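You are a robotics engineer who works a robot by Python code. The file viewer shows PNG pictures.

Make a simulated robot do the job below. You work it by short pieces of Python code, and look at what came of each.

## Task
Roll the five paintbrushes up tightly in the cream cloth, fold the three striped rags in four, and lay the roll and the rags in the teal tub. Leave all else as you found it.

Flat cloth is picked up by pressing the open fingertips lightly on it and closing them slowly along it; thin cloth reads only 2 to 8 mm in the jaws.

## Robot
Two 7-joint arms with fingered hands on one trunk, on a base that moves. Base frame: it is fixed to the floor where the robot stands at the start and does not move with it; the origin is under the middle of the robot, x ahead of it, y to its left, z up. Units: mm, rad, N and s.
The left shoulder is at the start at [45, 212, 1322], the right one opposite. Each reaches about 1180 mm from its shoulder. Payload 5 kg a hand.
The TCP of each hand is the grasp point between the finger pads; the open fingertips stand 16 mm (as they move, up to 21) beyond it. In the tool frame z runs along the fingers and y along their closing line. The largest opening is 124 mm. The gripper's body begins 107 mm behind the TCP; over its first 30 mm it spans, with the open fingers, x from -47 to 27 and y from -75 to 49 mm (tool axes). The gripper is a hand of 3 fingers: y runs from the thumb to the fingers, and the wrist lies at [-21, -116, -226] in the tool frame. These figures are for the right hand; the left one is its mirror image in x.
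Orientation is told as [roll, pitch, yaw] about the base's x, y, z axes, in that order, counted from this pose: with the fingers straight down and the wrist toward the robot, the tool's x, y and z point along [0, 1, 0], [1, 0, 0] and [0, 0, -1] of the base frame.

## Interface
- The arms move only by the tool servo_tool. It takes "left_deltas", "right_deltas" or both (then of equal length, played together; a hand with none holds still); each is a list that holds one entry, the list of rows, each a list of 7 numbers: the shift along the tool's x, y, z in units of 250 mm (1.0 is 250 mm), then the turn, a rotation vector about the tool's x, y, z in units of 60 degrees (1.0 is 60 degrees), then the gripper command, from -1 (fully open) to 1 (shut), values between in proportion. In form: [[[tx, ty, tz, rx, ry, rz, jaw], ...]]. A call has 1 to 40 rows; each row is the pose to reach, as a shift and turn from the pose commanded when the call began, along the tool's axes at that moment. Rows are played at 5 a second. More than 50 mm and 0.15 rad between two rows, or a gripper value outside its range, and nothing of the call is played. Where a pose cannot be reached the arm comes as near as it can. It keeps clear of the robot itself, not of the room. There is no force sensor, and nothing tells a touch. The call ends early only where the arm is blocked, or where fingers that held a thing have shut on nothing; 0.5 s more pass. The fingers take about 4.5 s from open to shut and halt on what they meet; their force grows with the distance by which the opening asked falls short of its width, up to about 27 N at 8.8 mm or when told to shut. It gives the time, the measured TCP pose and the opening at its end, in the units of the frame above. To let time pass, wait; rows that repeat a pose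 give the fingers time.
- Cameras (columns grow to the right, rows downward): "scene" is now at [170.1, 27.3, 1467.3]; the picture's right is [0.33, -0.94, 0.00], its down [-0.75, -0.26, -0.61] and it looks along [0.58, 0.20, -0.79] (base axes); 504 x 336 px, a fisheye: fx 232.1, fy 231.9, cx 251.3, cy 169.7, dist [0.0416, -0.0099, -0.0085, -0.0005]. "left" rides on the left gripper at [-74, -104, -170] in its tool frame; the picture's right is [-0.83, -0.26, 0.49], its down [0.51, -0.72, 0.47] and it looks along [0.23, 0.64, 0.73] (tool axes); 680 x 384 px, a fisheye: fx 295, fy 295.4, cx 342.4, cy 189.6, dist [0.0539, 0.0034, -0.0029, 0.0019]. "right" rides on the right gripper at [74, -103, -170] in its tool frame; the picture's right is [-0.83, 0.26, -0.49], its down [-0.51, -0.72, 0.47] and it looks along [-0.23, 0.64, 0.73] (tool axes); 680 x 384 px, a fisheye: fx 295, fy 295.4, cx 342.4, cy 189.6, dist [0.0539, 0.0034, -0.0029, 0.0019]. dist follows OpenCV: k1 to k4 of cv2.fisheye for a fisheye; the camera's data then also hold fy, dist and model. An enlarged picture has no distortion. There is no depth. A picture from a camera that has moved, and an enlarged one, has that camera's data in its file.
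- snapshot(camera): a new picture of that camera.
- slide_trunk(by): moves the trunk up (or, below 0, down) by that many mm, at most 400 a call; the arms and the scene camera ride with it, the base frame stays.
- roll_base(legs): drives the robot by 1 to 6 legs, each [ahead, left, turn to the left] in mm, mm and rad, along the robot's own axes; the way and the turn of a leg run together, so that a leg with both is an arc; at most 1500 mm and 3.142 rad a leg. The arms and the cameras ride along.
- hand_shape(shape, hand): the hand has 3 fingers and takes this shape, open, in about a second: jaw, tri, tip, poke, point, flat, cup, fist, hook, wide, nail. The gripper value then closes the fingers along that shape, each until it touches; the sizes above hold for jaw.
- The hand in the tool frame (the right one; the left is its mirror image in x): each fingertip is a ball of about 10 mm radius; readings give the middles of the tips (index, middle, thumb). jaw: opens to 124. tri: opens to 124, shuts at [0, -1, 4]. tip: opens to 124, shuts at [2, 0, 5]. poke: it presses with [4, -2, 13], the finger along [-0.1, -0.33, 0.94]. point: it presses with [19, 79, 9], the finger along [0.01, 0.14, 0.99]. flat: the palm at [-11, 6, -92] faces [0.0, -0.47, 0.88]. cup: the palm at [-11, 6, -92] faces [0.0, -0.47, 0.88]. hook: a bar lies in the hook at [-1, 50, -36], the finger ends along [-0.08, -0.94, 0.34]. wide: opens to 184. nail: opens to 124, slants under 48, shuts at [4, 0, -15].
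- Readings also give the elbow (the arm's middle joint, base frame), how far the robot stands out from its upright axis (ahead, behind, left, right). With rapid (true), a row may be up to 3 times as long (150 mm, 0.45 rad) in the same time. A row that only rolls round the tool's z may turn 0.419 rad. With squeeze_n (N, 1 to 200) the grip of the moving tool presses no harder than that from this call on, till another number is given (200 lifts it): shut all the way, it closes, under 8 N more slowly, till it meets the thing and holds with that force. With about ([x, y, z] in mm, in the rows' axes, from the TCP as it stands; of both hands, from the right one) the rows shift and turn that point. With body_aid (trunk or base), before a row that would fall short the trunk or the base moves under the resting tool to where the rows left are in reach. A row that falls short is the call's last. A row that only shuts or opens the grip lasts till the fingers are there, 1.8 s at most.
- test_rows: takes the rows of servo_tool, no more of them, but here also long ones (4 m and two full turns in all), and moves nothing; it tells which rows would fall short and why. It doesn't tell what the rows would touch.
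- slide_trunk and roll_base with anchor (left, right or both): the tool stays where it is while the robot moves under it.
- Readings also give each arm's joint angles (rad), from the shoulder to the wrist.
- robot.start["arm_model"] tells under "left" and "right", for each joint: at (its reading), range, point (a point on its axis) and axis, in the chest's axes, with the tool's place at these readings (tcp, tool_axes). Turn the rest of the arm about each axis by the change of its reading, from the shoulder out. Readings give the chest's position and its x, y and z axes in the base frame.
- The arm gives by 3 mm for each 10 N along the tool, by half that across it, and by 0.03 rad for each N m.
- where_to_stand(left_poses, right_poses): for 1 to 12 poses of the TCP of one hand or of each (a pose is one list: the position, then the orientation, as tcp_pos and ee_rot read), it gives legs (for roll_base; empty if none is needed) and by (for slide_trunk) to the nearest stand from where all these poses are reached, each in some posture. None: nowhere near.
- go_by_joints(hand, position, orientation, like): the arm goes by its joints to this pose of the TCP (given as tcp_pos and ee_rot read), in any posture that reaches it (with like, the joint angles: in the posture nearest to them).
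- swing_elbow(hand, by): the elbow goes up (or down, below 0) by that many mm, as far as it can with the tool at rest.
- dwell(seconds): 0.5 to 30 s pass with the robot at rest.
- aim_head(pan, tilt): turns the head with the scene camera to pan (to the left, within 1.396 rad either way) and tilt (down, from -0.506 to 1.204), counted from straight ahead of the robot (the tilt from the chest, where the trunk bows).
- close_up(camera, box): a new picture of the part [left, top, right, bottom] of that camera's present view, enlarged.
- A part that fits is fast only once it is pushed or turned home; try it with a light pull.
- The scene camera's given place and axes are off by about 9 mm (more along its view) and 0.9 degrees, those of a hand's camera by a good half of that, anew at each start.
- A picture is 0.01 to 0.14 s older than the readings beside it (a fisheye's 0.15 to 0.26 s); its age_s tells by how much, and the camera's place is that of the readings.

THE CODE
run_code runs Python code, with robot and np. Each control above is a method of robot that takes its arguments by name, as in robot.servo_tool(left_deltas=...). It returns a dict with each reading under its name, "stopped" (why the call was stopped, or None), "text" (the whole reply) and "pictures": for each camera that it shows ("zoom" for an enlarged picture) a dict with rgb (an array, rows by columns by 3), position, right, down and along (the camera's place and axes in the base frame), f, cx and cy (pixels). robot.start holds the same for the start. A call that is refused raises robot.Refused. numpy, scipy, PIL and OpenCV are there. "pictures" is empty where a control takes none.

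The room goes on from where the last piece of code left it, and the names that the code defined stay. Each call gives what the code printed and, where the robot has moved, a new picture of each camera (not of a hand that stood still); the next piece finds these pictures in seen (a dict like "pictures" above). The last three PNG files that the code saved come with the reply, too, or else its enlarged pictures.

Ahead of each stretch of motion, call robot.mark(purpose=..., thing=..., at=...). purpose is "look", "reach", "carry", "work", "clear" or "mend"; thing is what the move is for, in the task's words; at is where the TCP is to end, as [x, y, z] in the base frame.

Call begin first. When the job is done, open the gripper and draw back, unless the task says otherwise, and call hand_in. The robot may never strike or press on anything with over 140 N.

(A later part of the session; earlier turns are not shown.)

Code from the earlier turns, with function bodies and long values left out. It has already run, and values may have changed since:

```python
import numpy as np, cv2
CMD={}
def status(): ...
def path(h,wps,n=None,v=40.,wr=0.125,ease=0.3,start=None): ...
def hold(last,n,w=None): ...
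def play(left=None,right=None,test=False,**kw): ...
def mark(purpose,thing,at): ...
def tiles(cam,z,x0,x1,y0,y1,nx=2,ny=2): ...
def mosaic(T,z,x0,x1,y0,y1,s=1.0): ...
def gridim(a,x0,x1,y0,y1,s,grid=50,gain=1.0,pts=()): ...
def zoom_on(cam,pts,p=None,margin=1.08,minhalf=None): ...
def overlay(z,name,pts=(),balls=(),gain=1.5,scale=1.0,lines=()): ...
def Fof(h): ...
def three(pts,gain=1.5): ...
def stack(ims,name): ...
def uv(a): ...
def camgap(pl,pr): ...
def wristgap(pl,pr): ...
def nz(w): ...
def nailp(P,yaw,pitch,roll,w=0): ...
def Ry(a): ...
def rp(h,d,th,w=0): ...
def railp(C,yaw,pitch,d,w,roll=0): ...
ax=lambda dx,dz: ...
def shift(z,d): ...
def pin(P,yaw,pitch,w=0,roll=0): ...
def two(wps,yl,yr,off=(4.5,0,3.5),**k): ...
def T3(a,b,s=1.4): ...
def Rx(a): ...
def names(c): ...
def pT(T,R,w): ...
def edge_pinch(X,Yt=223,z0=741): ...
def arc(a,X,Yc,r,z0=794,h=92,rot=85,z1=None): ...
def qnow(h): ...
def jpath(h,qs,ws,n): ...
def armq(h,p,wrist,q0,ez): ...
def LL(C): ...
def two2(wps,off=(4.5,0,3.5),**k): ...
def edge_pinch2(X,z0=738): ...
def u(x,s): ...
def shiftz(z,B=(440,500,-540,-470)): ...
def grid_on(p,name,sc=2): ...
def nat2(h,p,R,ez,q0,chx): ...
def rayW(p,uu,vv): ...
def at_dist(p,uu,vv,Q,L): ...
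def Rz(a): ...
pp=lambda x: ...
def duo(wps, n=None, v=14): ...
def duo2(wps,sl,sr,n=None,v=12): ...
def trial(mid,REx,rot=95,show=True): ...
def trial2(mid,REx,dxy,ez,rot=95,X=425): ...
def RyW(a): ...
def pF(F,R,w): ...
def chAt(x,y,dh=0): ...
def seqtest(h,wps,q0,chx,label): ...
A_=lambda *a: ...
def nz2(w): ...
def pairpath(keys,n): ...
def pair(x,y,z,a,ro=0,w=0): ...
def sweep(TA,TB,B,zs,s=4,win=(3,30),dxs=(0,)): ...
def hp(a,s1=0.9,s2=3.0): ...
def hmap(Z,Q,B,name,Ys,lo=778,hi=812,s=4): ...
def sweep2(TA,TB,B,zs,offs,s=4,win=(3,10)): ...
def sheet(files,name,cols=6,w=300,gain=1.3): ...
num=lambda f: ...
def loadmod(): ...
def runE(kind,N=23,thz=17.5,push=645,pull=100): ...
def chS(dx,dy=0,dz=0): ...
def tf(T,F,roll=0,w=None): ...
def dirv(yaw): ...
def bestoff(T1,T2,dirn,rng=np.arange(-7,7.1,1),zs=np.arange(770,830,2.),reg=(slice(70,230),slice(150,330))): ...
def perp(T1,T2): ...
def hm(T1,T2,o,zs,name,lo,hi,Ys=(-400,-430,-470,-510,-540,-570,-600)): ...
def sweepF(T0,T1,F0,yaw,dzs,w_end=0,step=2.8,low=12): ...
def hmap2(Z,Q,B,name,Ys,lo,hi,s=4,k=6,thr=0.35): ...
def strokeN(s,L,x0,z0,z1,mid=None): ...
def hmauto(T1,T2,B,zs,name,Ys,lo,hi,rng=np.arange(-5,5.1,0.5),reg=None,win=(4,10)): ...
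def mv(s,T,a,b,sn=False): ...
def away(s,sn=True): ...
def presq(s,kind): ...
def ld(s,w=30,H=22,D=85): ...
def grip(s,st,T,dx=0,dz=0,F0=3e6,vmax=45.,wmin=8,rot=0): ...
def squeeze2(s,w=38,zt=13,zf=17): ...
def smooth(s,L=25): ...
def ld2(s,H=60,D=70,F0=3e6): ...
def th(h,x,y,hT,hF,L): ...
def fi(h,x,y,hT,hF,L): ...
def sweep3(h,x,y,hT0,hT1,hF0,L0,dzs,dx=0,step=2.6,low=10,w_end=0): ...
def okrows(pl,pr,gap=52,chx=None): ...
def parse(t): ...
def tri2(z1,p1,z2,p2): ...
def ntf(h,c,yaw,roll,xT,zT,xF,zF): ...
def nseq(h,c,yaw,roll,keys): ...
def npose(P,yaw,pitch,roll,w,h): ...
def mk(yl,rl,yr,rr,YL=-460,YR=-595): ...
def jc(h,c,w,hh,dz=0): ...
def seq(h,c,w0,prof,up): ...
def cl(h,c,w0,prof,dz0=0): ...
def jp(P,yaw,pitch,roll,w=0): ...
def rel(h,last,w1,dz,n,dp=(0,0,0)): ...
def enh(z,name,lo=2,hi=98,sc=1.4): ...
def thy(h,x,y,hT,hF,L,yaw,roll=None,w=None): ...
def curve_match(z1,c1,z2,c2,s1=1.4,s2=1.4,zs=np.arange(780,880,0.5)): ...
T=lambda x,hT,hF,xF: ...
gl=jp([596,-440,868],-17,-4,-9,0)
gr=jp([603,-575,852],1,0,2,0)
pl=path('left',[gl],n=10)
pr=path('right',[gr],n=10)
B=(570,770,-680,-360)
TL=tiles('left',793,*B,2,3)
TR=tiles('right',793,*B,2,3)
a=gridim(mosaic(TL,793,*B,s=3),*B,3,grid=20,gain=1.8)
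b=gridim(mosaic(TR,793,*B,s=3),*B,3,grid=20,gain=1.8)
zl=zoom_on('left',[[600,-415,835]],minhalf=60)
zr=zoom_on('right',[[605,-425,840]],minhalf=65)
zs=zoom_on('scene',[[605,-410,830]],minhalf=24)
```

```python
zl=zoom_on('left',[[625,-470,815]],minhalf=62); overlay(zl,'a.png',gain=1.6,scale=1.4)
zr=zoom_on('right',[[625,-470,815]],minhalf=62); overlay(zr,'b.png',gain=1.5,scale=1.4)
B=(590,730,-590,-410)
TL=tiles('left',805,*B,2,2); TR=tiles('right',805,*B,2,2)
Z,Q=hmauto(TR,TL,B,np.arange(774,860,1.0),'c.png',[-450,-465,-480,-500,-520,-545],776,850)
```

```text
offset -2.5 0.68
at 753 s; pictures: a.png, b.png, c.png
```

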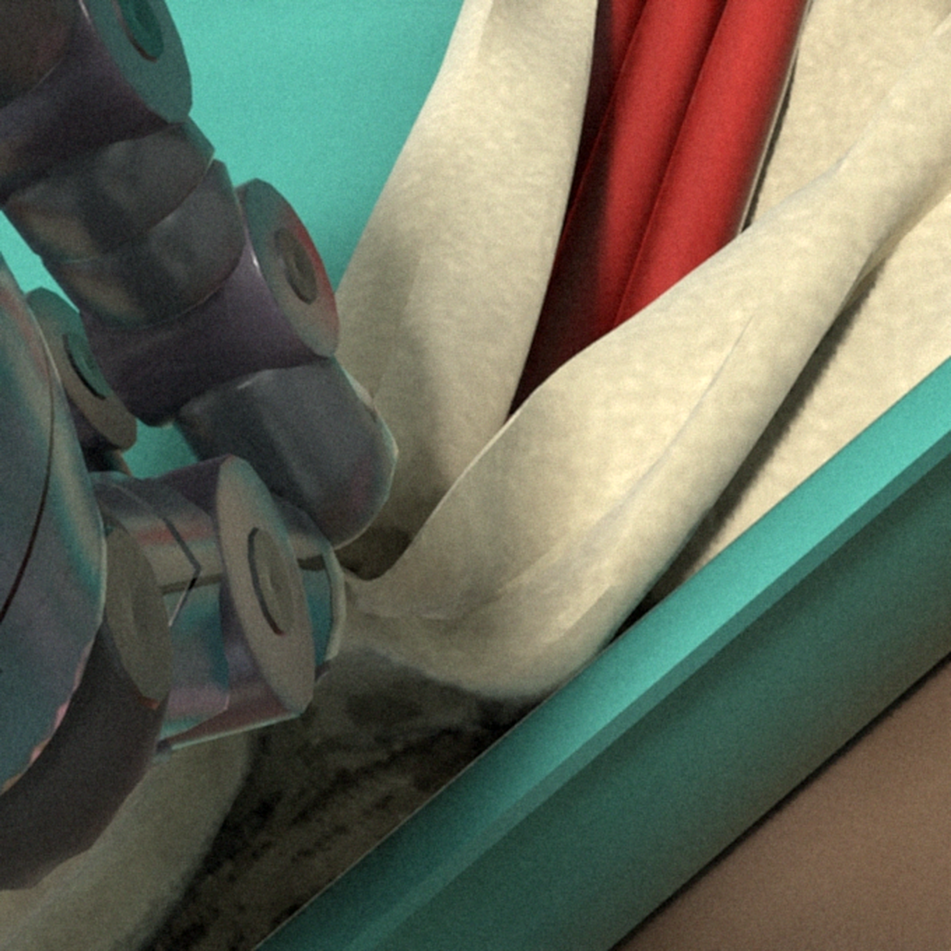

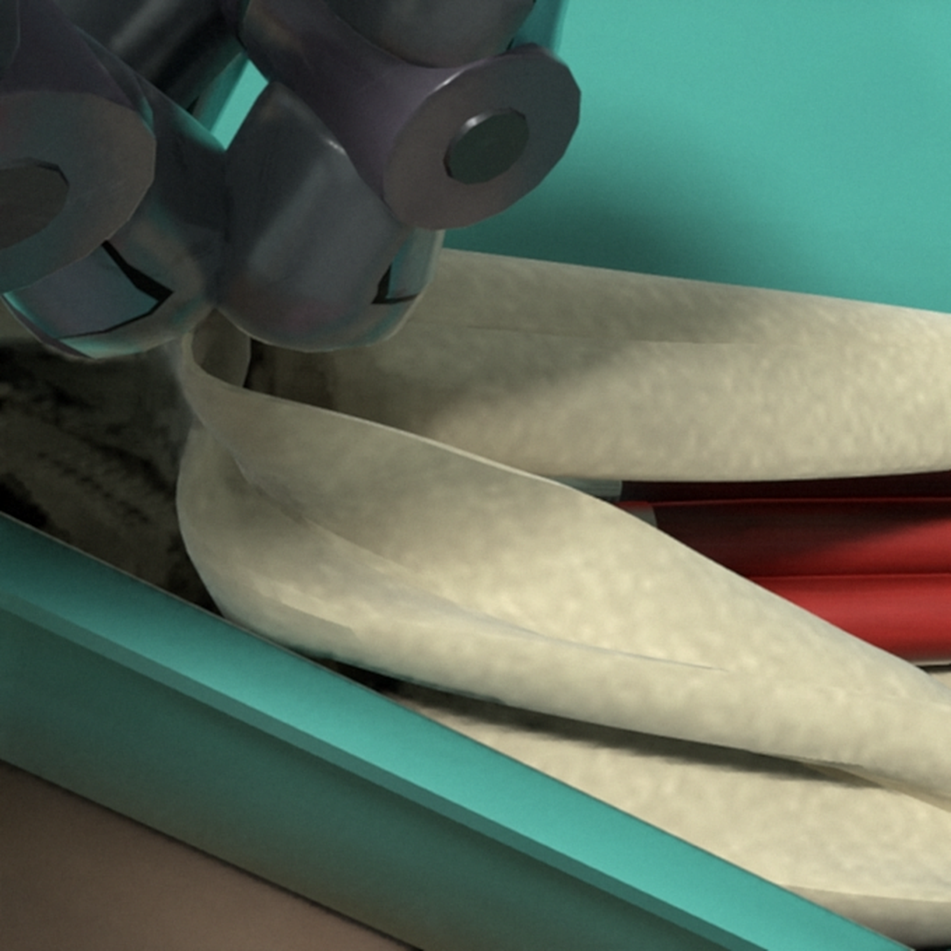

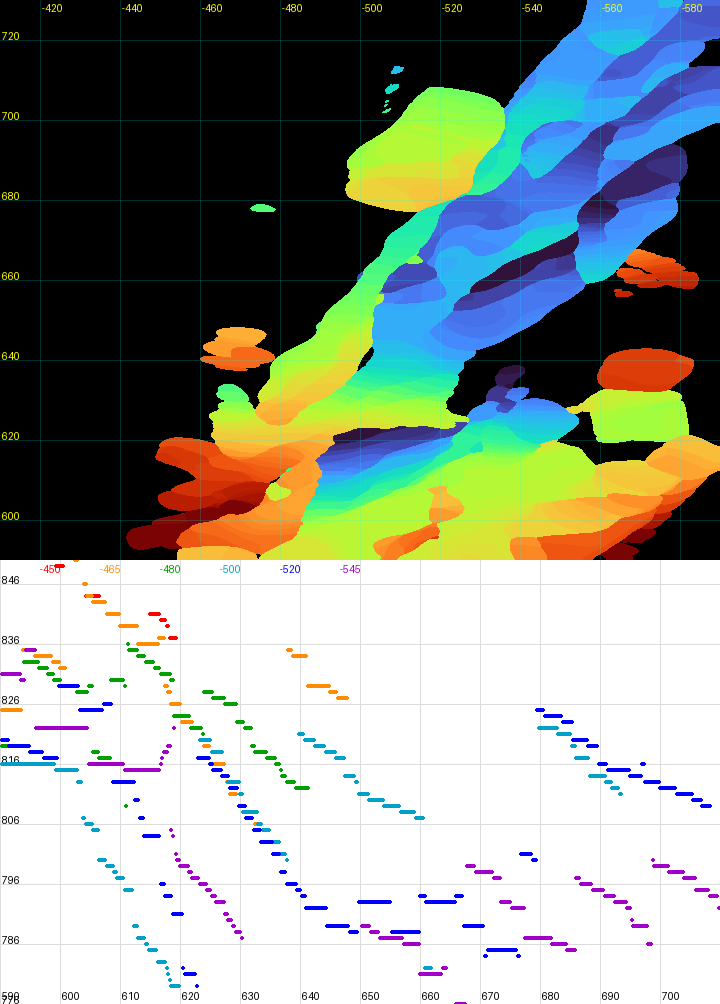

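```python
pl=path('left',[jp([660,-426,872],-18,-3,-9,0),jp([735,-428,864],-20,-2,-9,0)],n=20)
pr=path('right',[jp([630,-578,872],1,0,2,10),jp([745,-575,868],0,0,2,36)],n=20)
mark('mend','cream cloth: square it in the tub',pl[-1][0])
if okrows(pl,pr,gap=47): play(pl,pr,squeeze_n=200)
status()
zl,zr,zs=three([[590,-390,790],[790,-390,820],[590,-640,790],[790,-640,820]])
```

```text
left err 0.1 margin [1.19, 0.37, 1.06, 0.9, 2.19, 0.55, 1.45] elbowY 91.0 wristY -346.0 max dw 0.0
right err 0.1 margin [1.87, 1.07, 2.42, 0.68, 1.95, 0.55, 2.9] elbowY -553.0 wristY -609.0 max dw 2.6
camgap 68
left W [ 735.6 -426.7  868.5] ypr [-20.1  -1.8  -9.1] w 0.8 | cmd-meas [-0.5 -0.6 -0.2] [ 0.  -0.2  0.1] elbow [ 565.  106. 1077.] q [1.78, 0.0, -1.45, 1.33, 0.67, -1.22, 1.27]
right W [ 745.4 -575.2  872.1] ypr [-0.2  0.   1.8] w 34.6 | cmd-meas [-0.4  0.   0.3] [ 0.2 -0.   0.2] elbow [ 231. -530.  919.] q [1.1, 0.67, -0.1, 1.51, 0.8, -1.41, -0.09]
t 757.1 stopped None trunk [-409.0, 155.0]
at 757 s; pictures: scene, right, left, a.png, b.png, c.png
```

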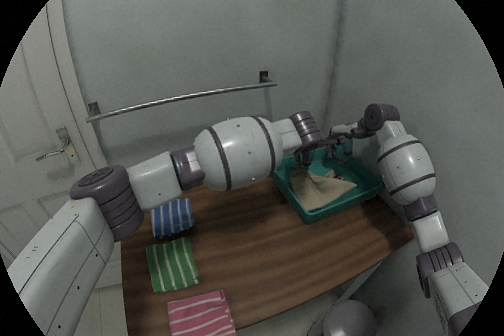

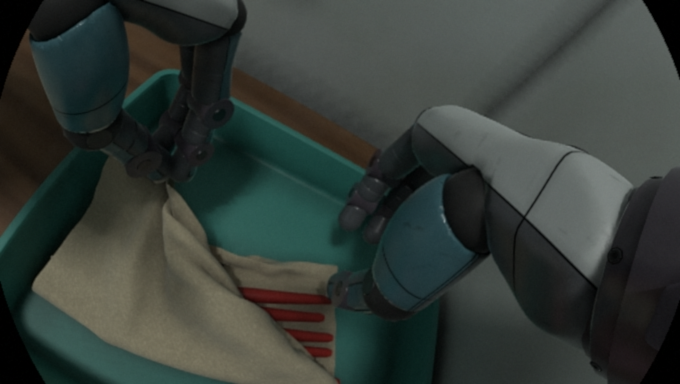

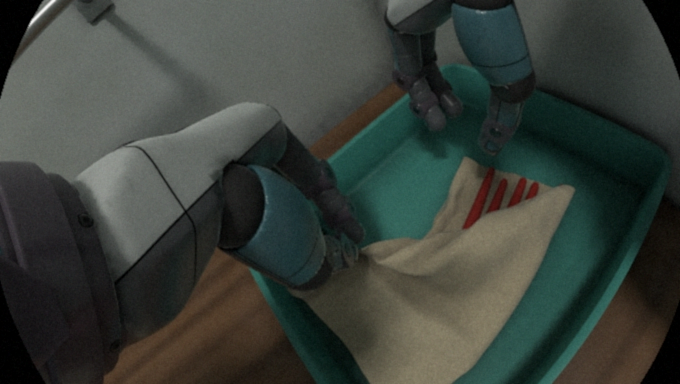

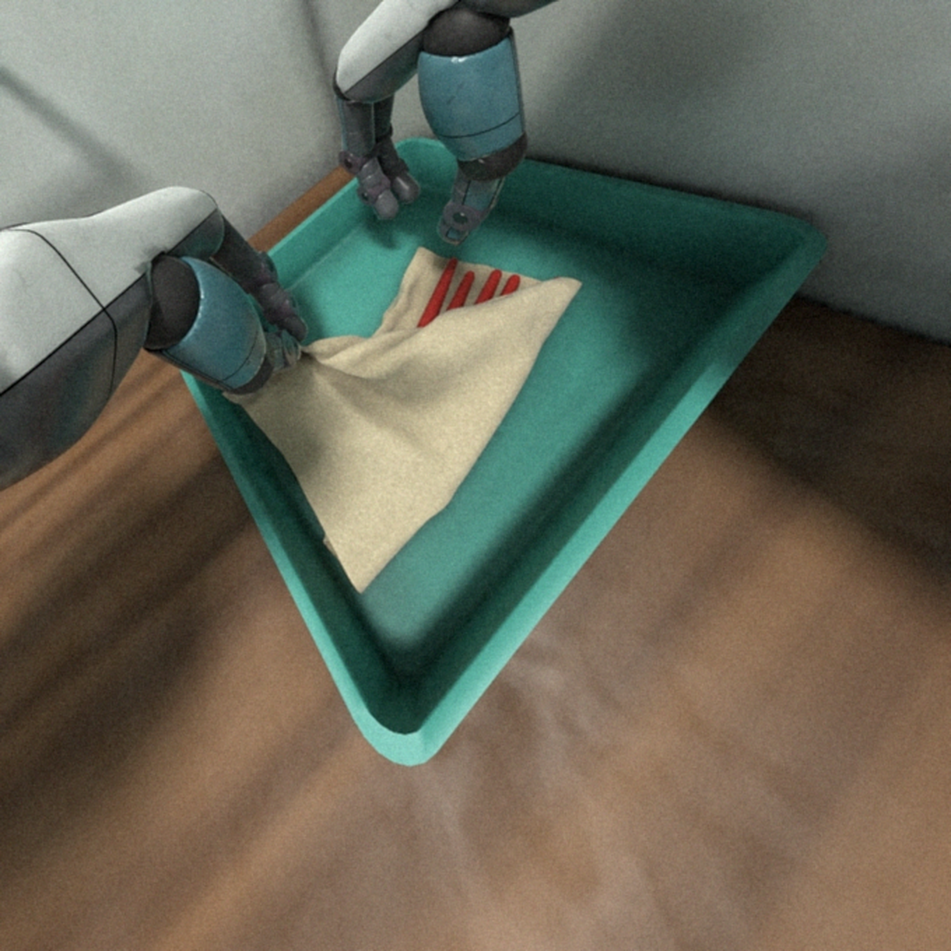

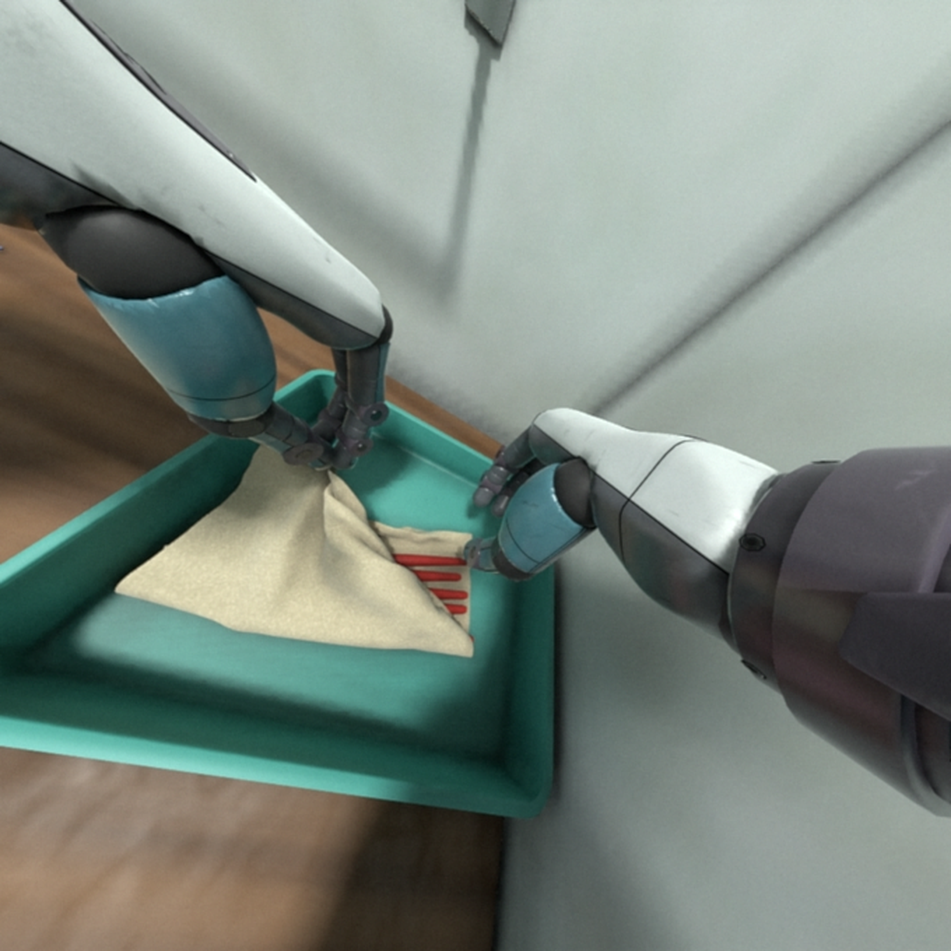

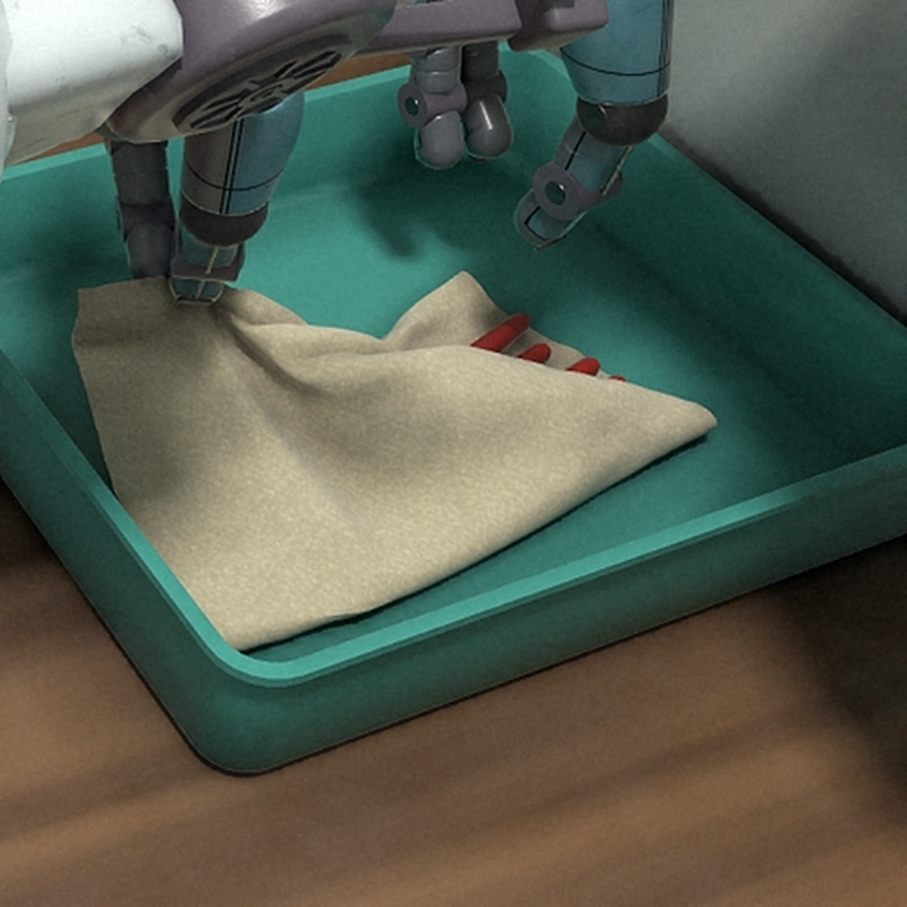

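```python
zr=zoom_on('right',[[725,-510,815]],minhalf=100); overlay(zr,'a.png',gain=1.5,scale=1.4)
zl=zoom_on('left',[[725,-530,805]],minhalf=70); overlay(zl,'b.png',gain=1.6,scale=1.4)
B=(590,810,-670,-350)
TL=tiles('left',791,*B,2,3); TR=tiles('right',791,*B,2,3)
a=gridim(mosaic(TL,791,*B,s=3),*B,3,grid=20,gain=1.5); b=gridim(mosaic(TR,791,*B,s=3),*B,3,grid=20,gain=1.5)
stack([a,b],'c.png')
```

```text
at 757 s; pictures: a.png, b.png, c.png
```

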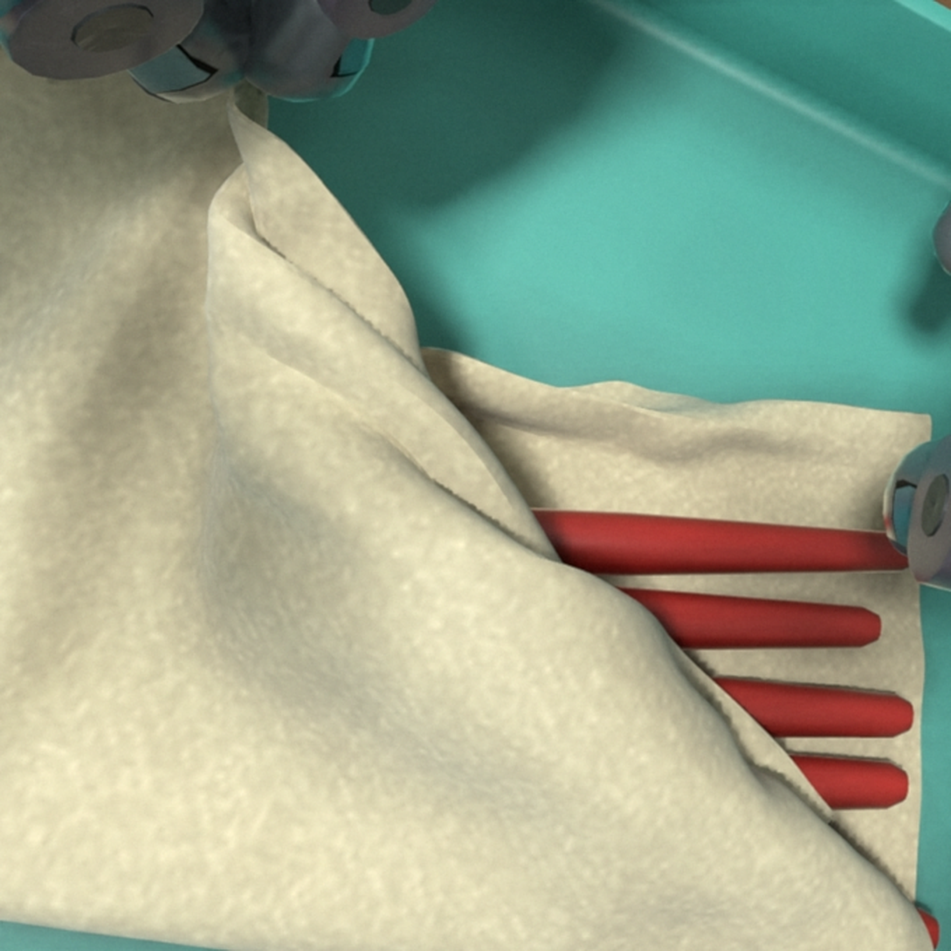

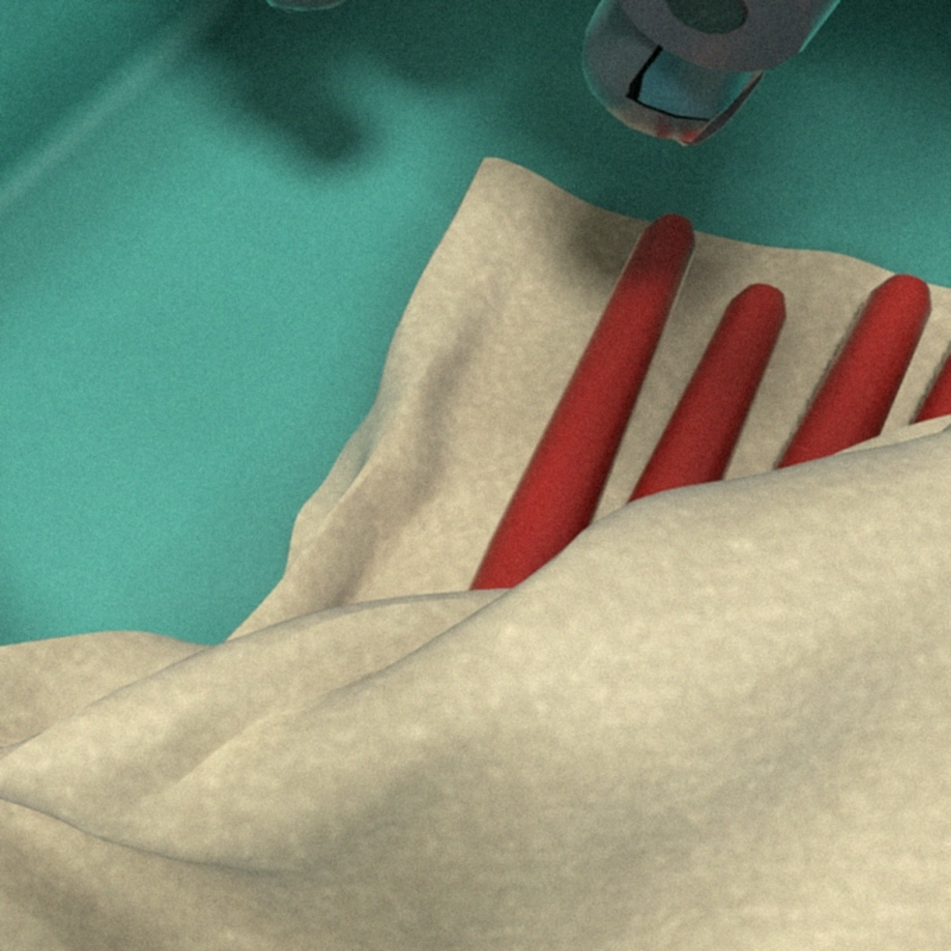

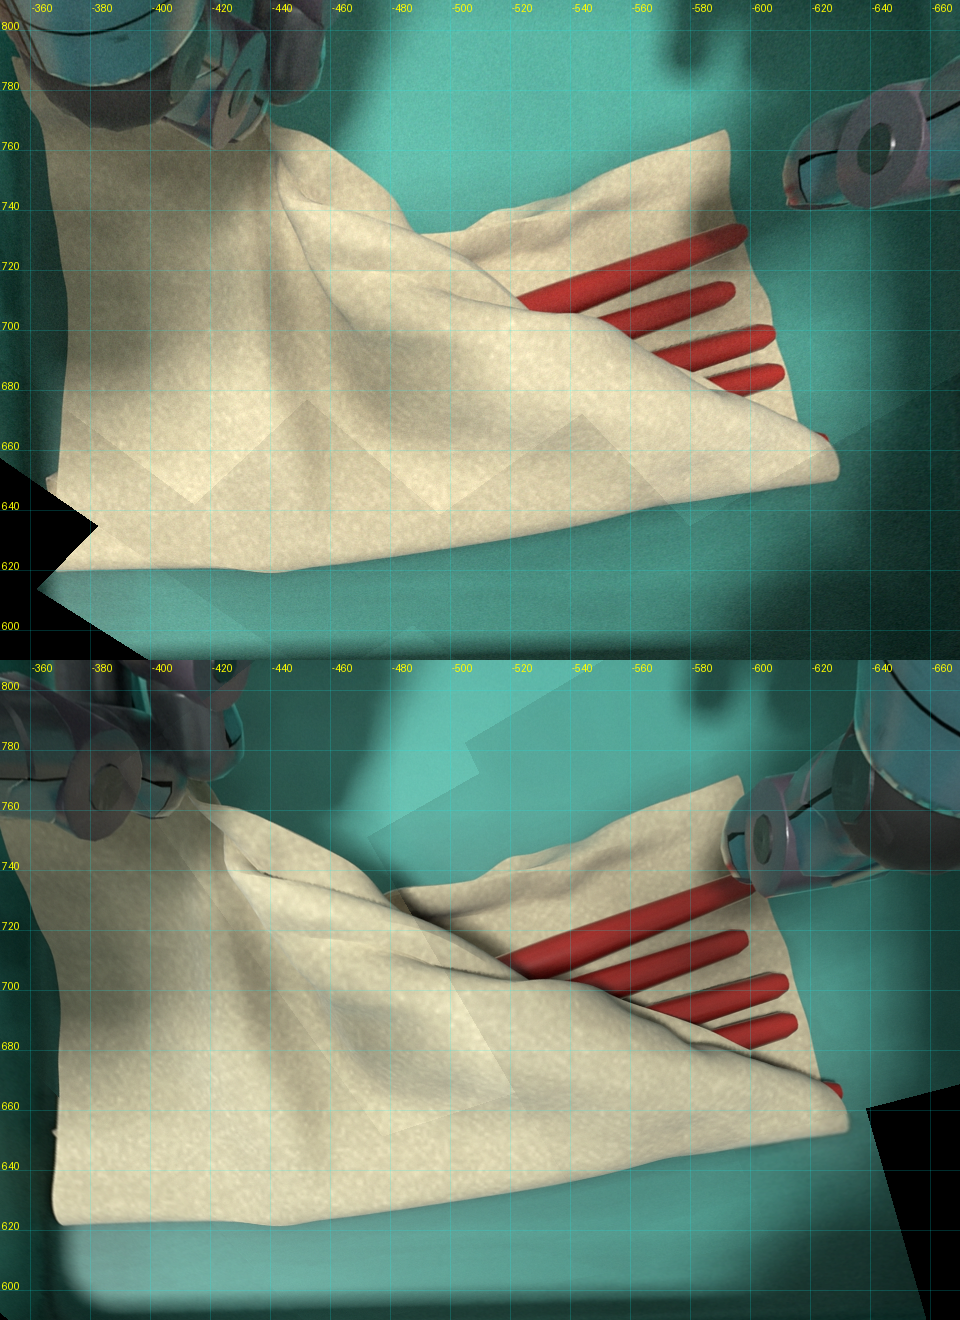

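```python
pl=path('left',[jp([690,-428,908],-22,-3,-9,0),jp([605,-428,926],-24,-4,-9,0),jp([540,-428,905],-24,-4,-9,0)],n=24)
mark('mend','cream cloth: open the loose end',pl[-1][0])
if okrows(pl,hold(CMD['right'],len(pl)),gap=47): play(pl,None,squeeze_n=200)
status()
zl,zr,zs=three([[600,-390,790],[790,-390,800],[600,-640,790],[790,-640,800]])
```

```text
left err 0.1 margin [1.15, 0.39, 1.07, 0.74, 2.18, 0.51, 1.47] elbowY 102.0 wristY -332.0 max dw 0.0
right err 0.0 margin [1.87, 1.07, 2.46, 1.0, 2.06, 0.6, 2.91] elbowY -531.0 wristY -604.0 max dw 0.0
camgap 79
left W [ 540.7 -426.1  909.4] ypr [-24.3  -3.9  -9.2] w 0.8 | cmd-meas [-0.7 -1.1 -0.1] [ 0.1 -0.2  0.3] elbow [ 562.  104. 1070.] q [1.77, -0.0, -1.49, 1.77, 0.58, -1.5, 1.52]
right W [ 745.1 -575.3  871.9] ypr [-0.2  0.   1.8] w 34.6 | cmd-meas [-0.1  0.2  0.5] [ 0.2 -0.   0.2] elbow [ 230. -530.  920.] q [1.09, 0.67, -0.1, 1.51, 0.8, -1.41, -0.1]
t 762.2 stopped None trunk [-409.0, 155.0]
at 762 s; pictures: scene, left, a.png, b.png, c.png
```

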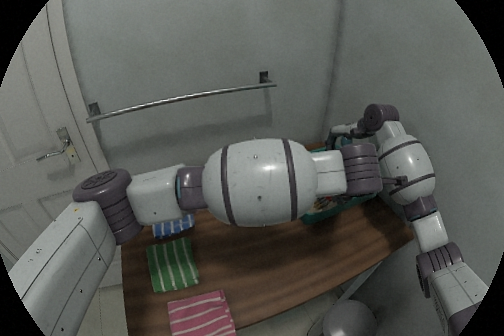

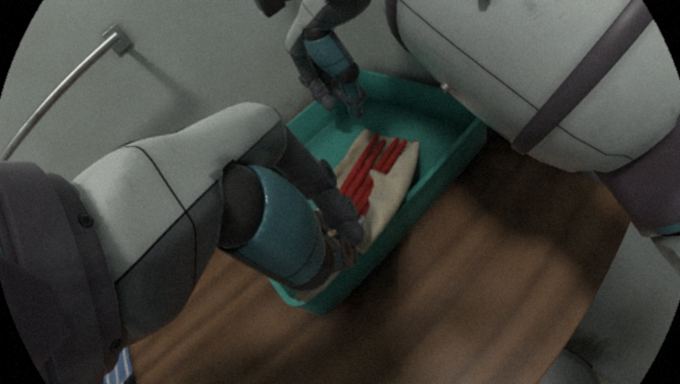

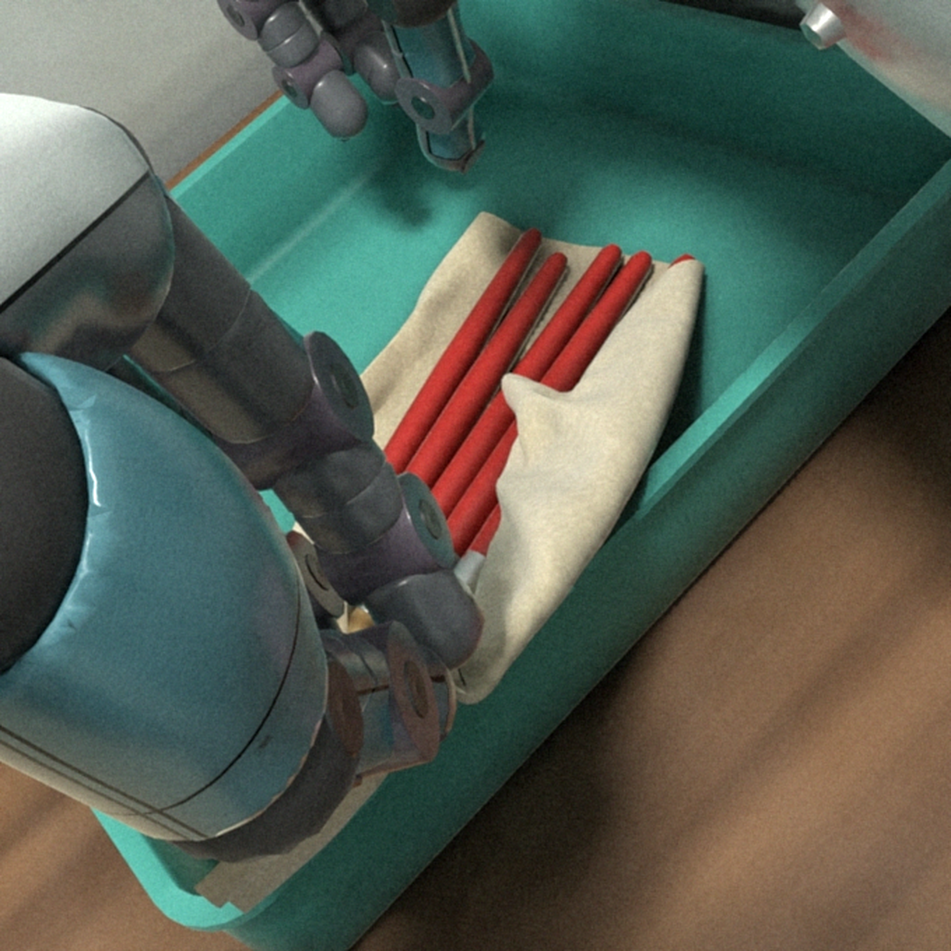

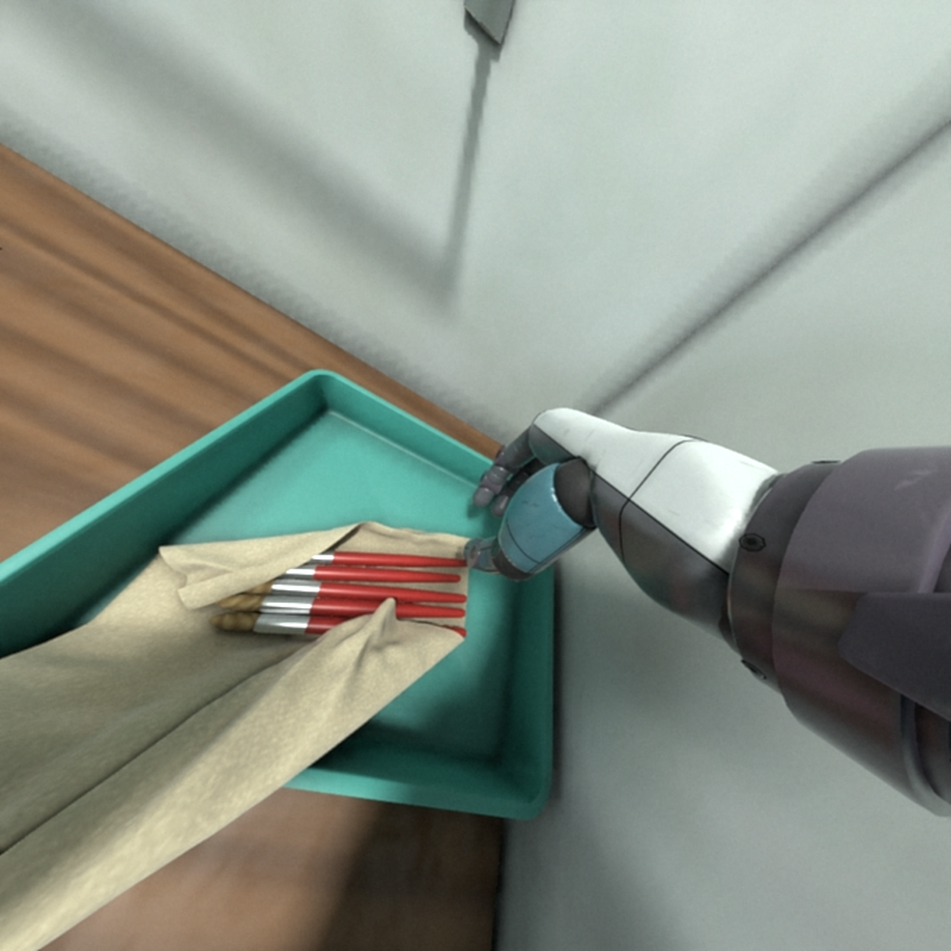

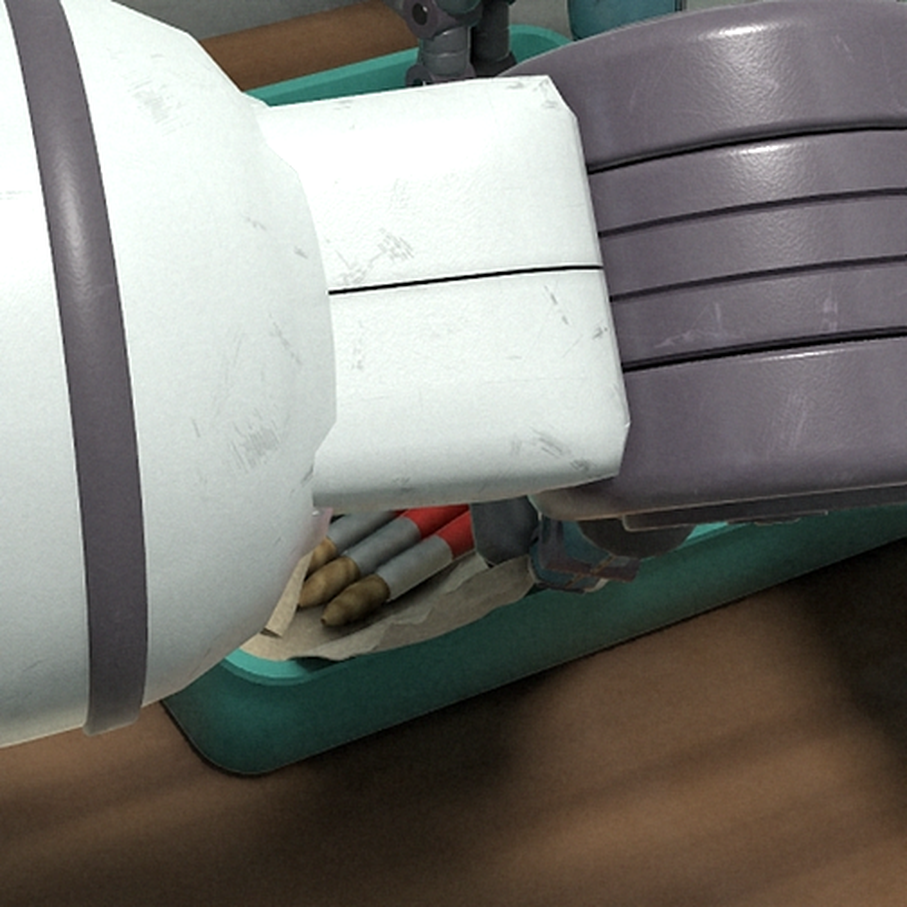

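```python
B=(580,800,-660,-350)
TL=tiles('left',791,*B,2,3); TR=tiles('right',791,*B,2,3)
a=gridim(mosaic(TL,791,*B,s=3),*B,3,grid=20,gain=1.5); b=gridim(mosaic(TR,791,*B,s=3),*B,3,grid=20,gain=1.5)
stack([a,b],'a.png')
zr=zoom_on('right',[[660,-540,810]],minhalf=85); overlay(zr,'b.png',gain=1.5,scale=1.4)
zl=zoom_on('left',[[660,-540,810]],minhalf=60); overlay(zl,'c.png',gain=1.6,scale=1.4)
```

```text
at 762 s; pictures: a.png, b.png, c.png
```

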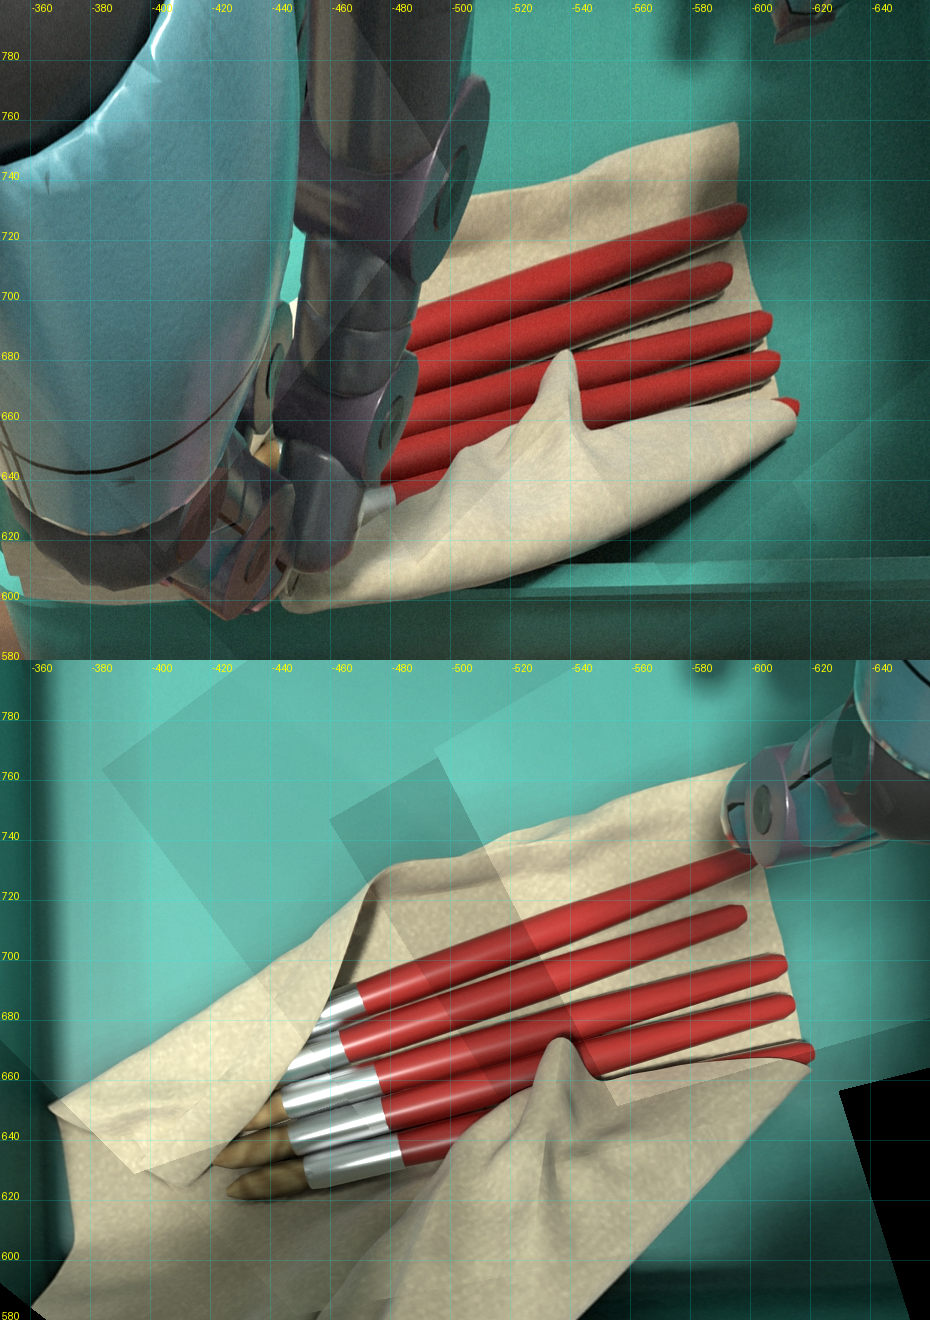

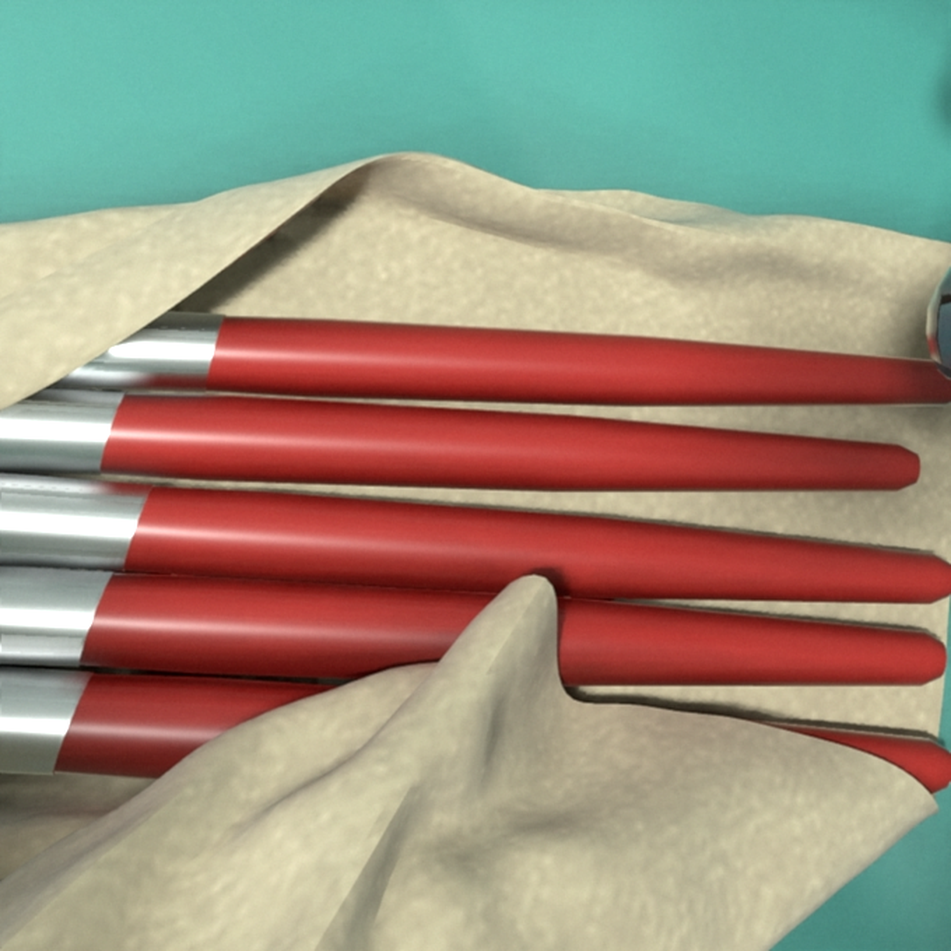

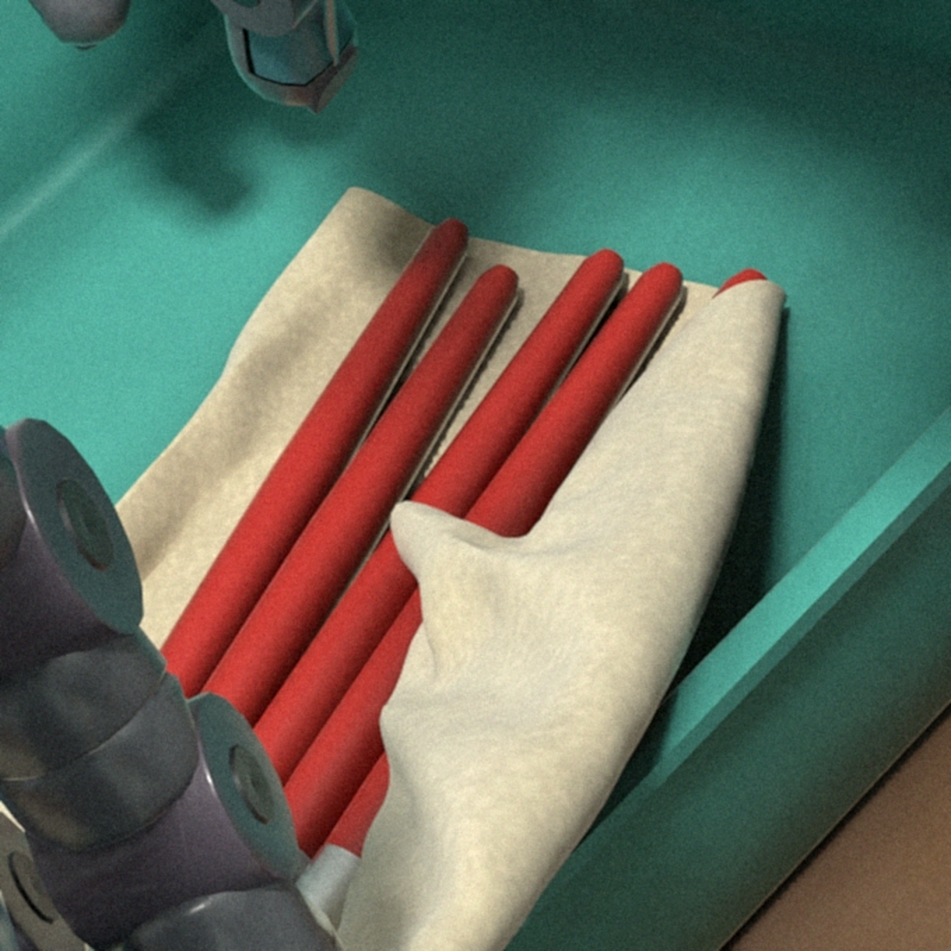

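```python
zr=zoom_on('right',[[610,-490,835]],minhalf=130); overlay(zr,'a.png',gain=1.7,scale=1.4)
zl=zoom_on('left',[[615,-495,830]],minhalf=48); overlay(zl,'b.png',gain=1.7,scale=1.4)
print(np.round(zr['position']),np.round(zl['position']))
B=(585,700,-630,-450)
TL=tiles('left',812,*B,2,2); TR=tiles('right',812,*B,2,2)
Z,Q=hmauto(TR,TL,B,np.arange(776,866,1.0),'c.png',[-490,-510,-530,-550,-570,-590],776,866)
```

```text
[ 643. -504. 1043.] [ 416. -417. 1084.]
offset 3.0 0.49
at 762 s; pictures: a.png, b.png, c.png
```

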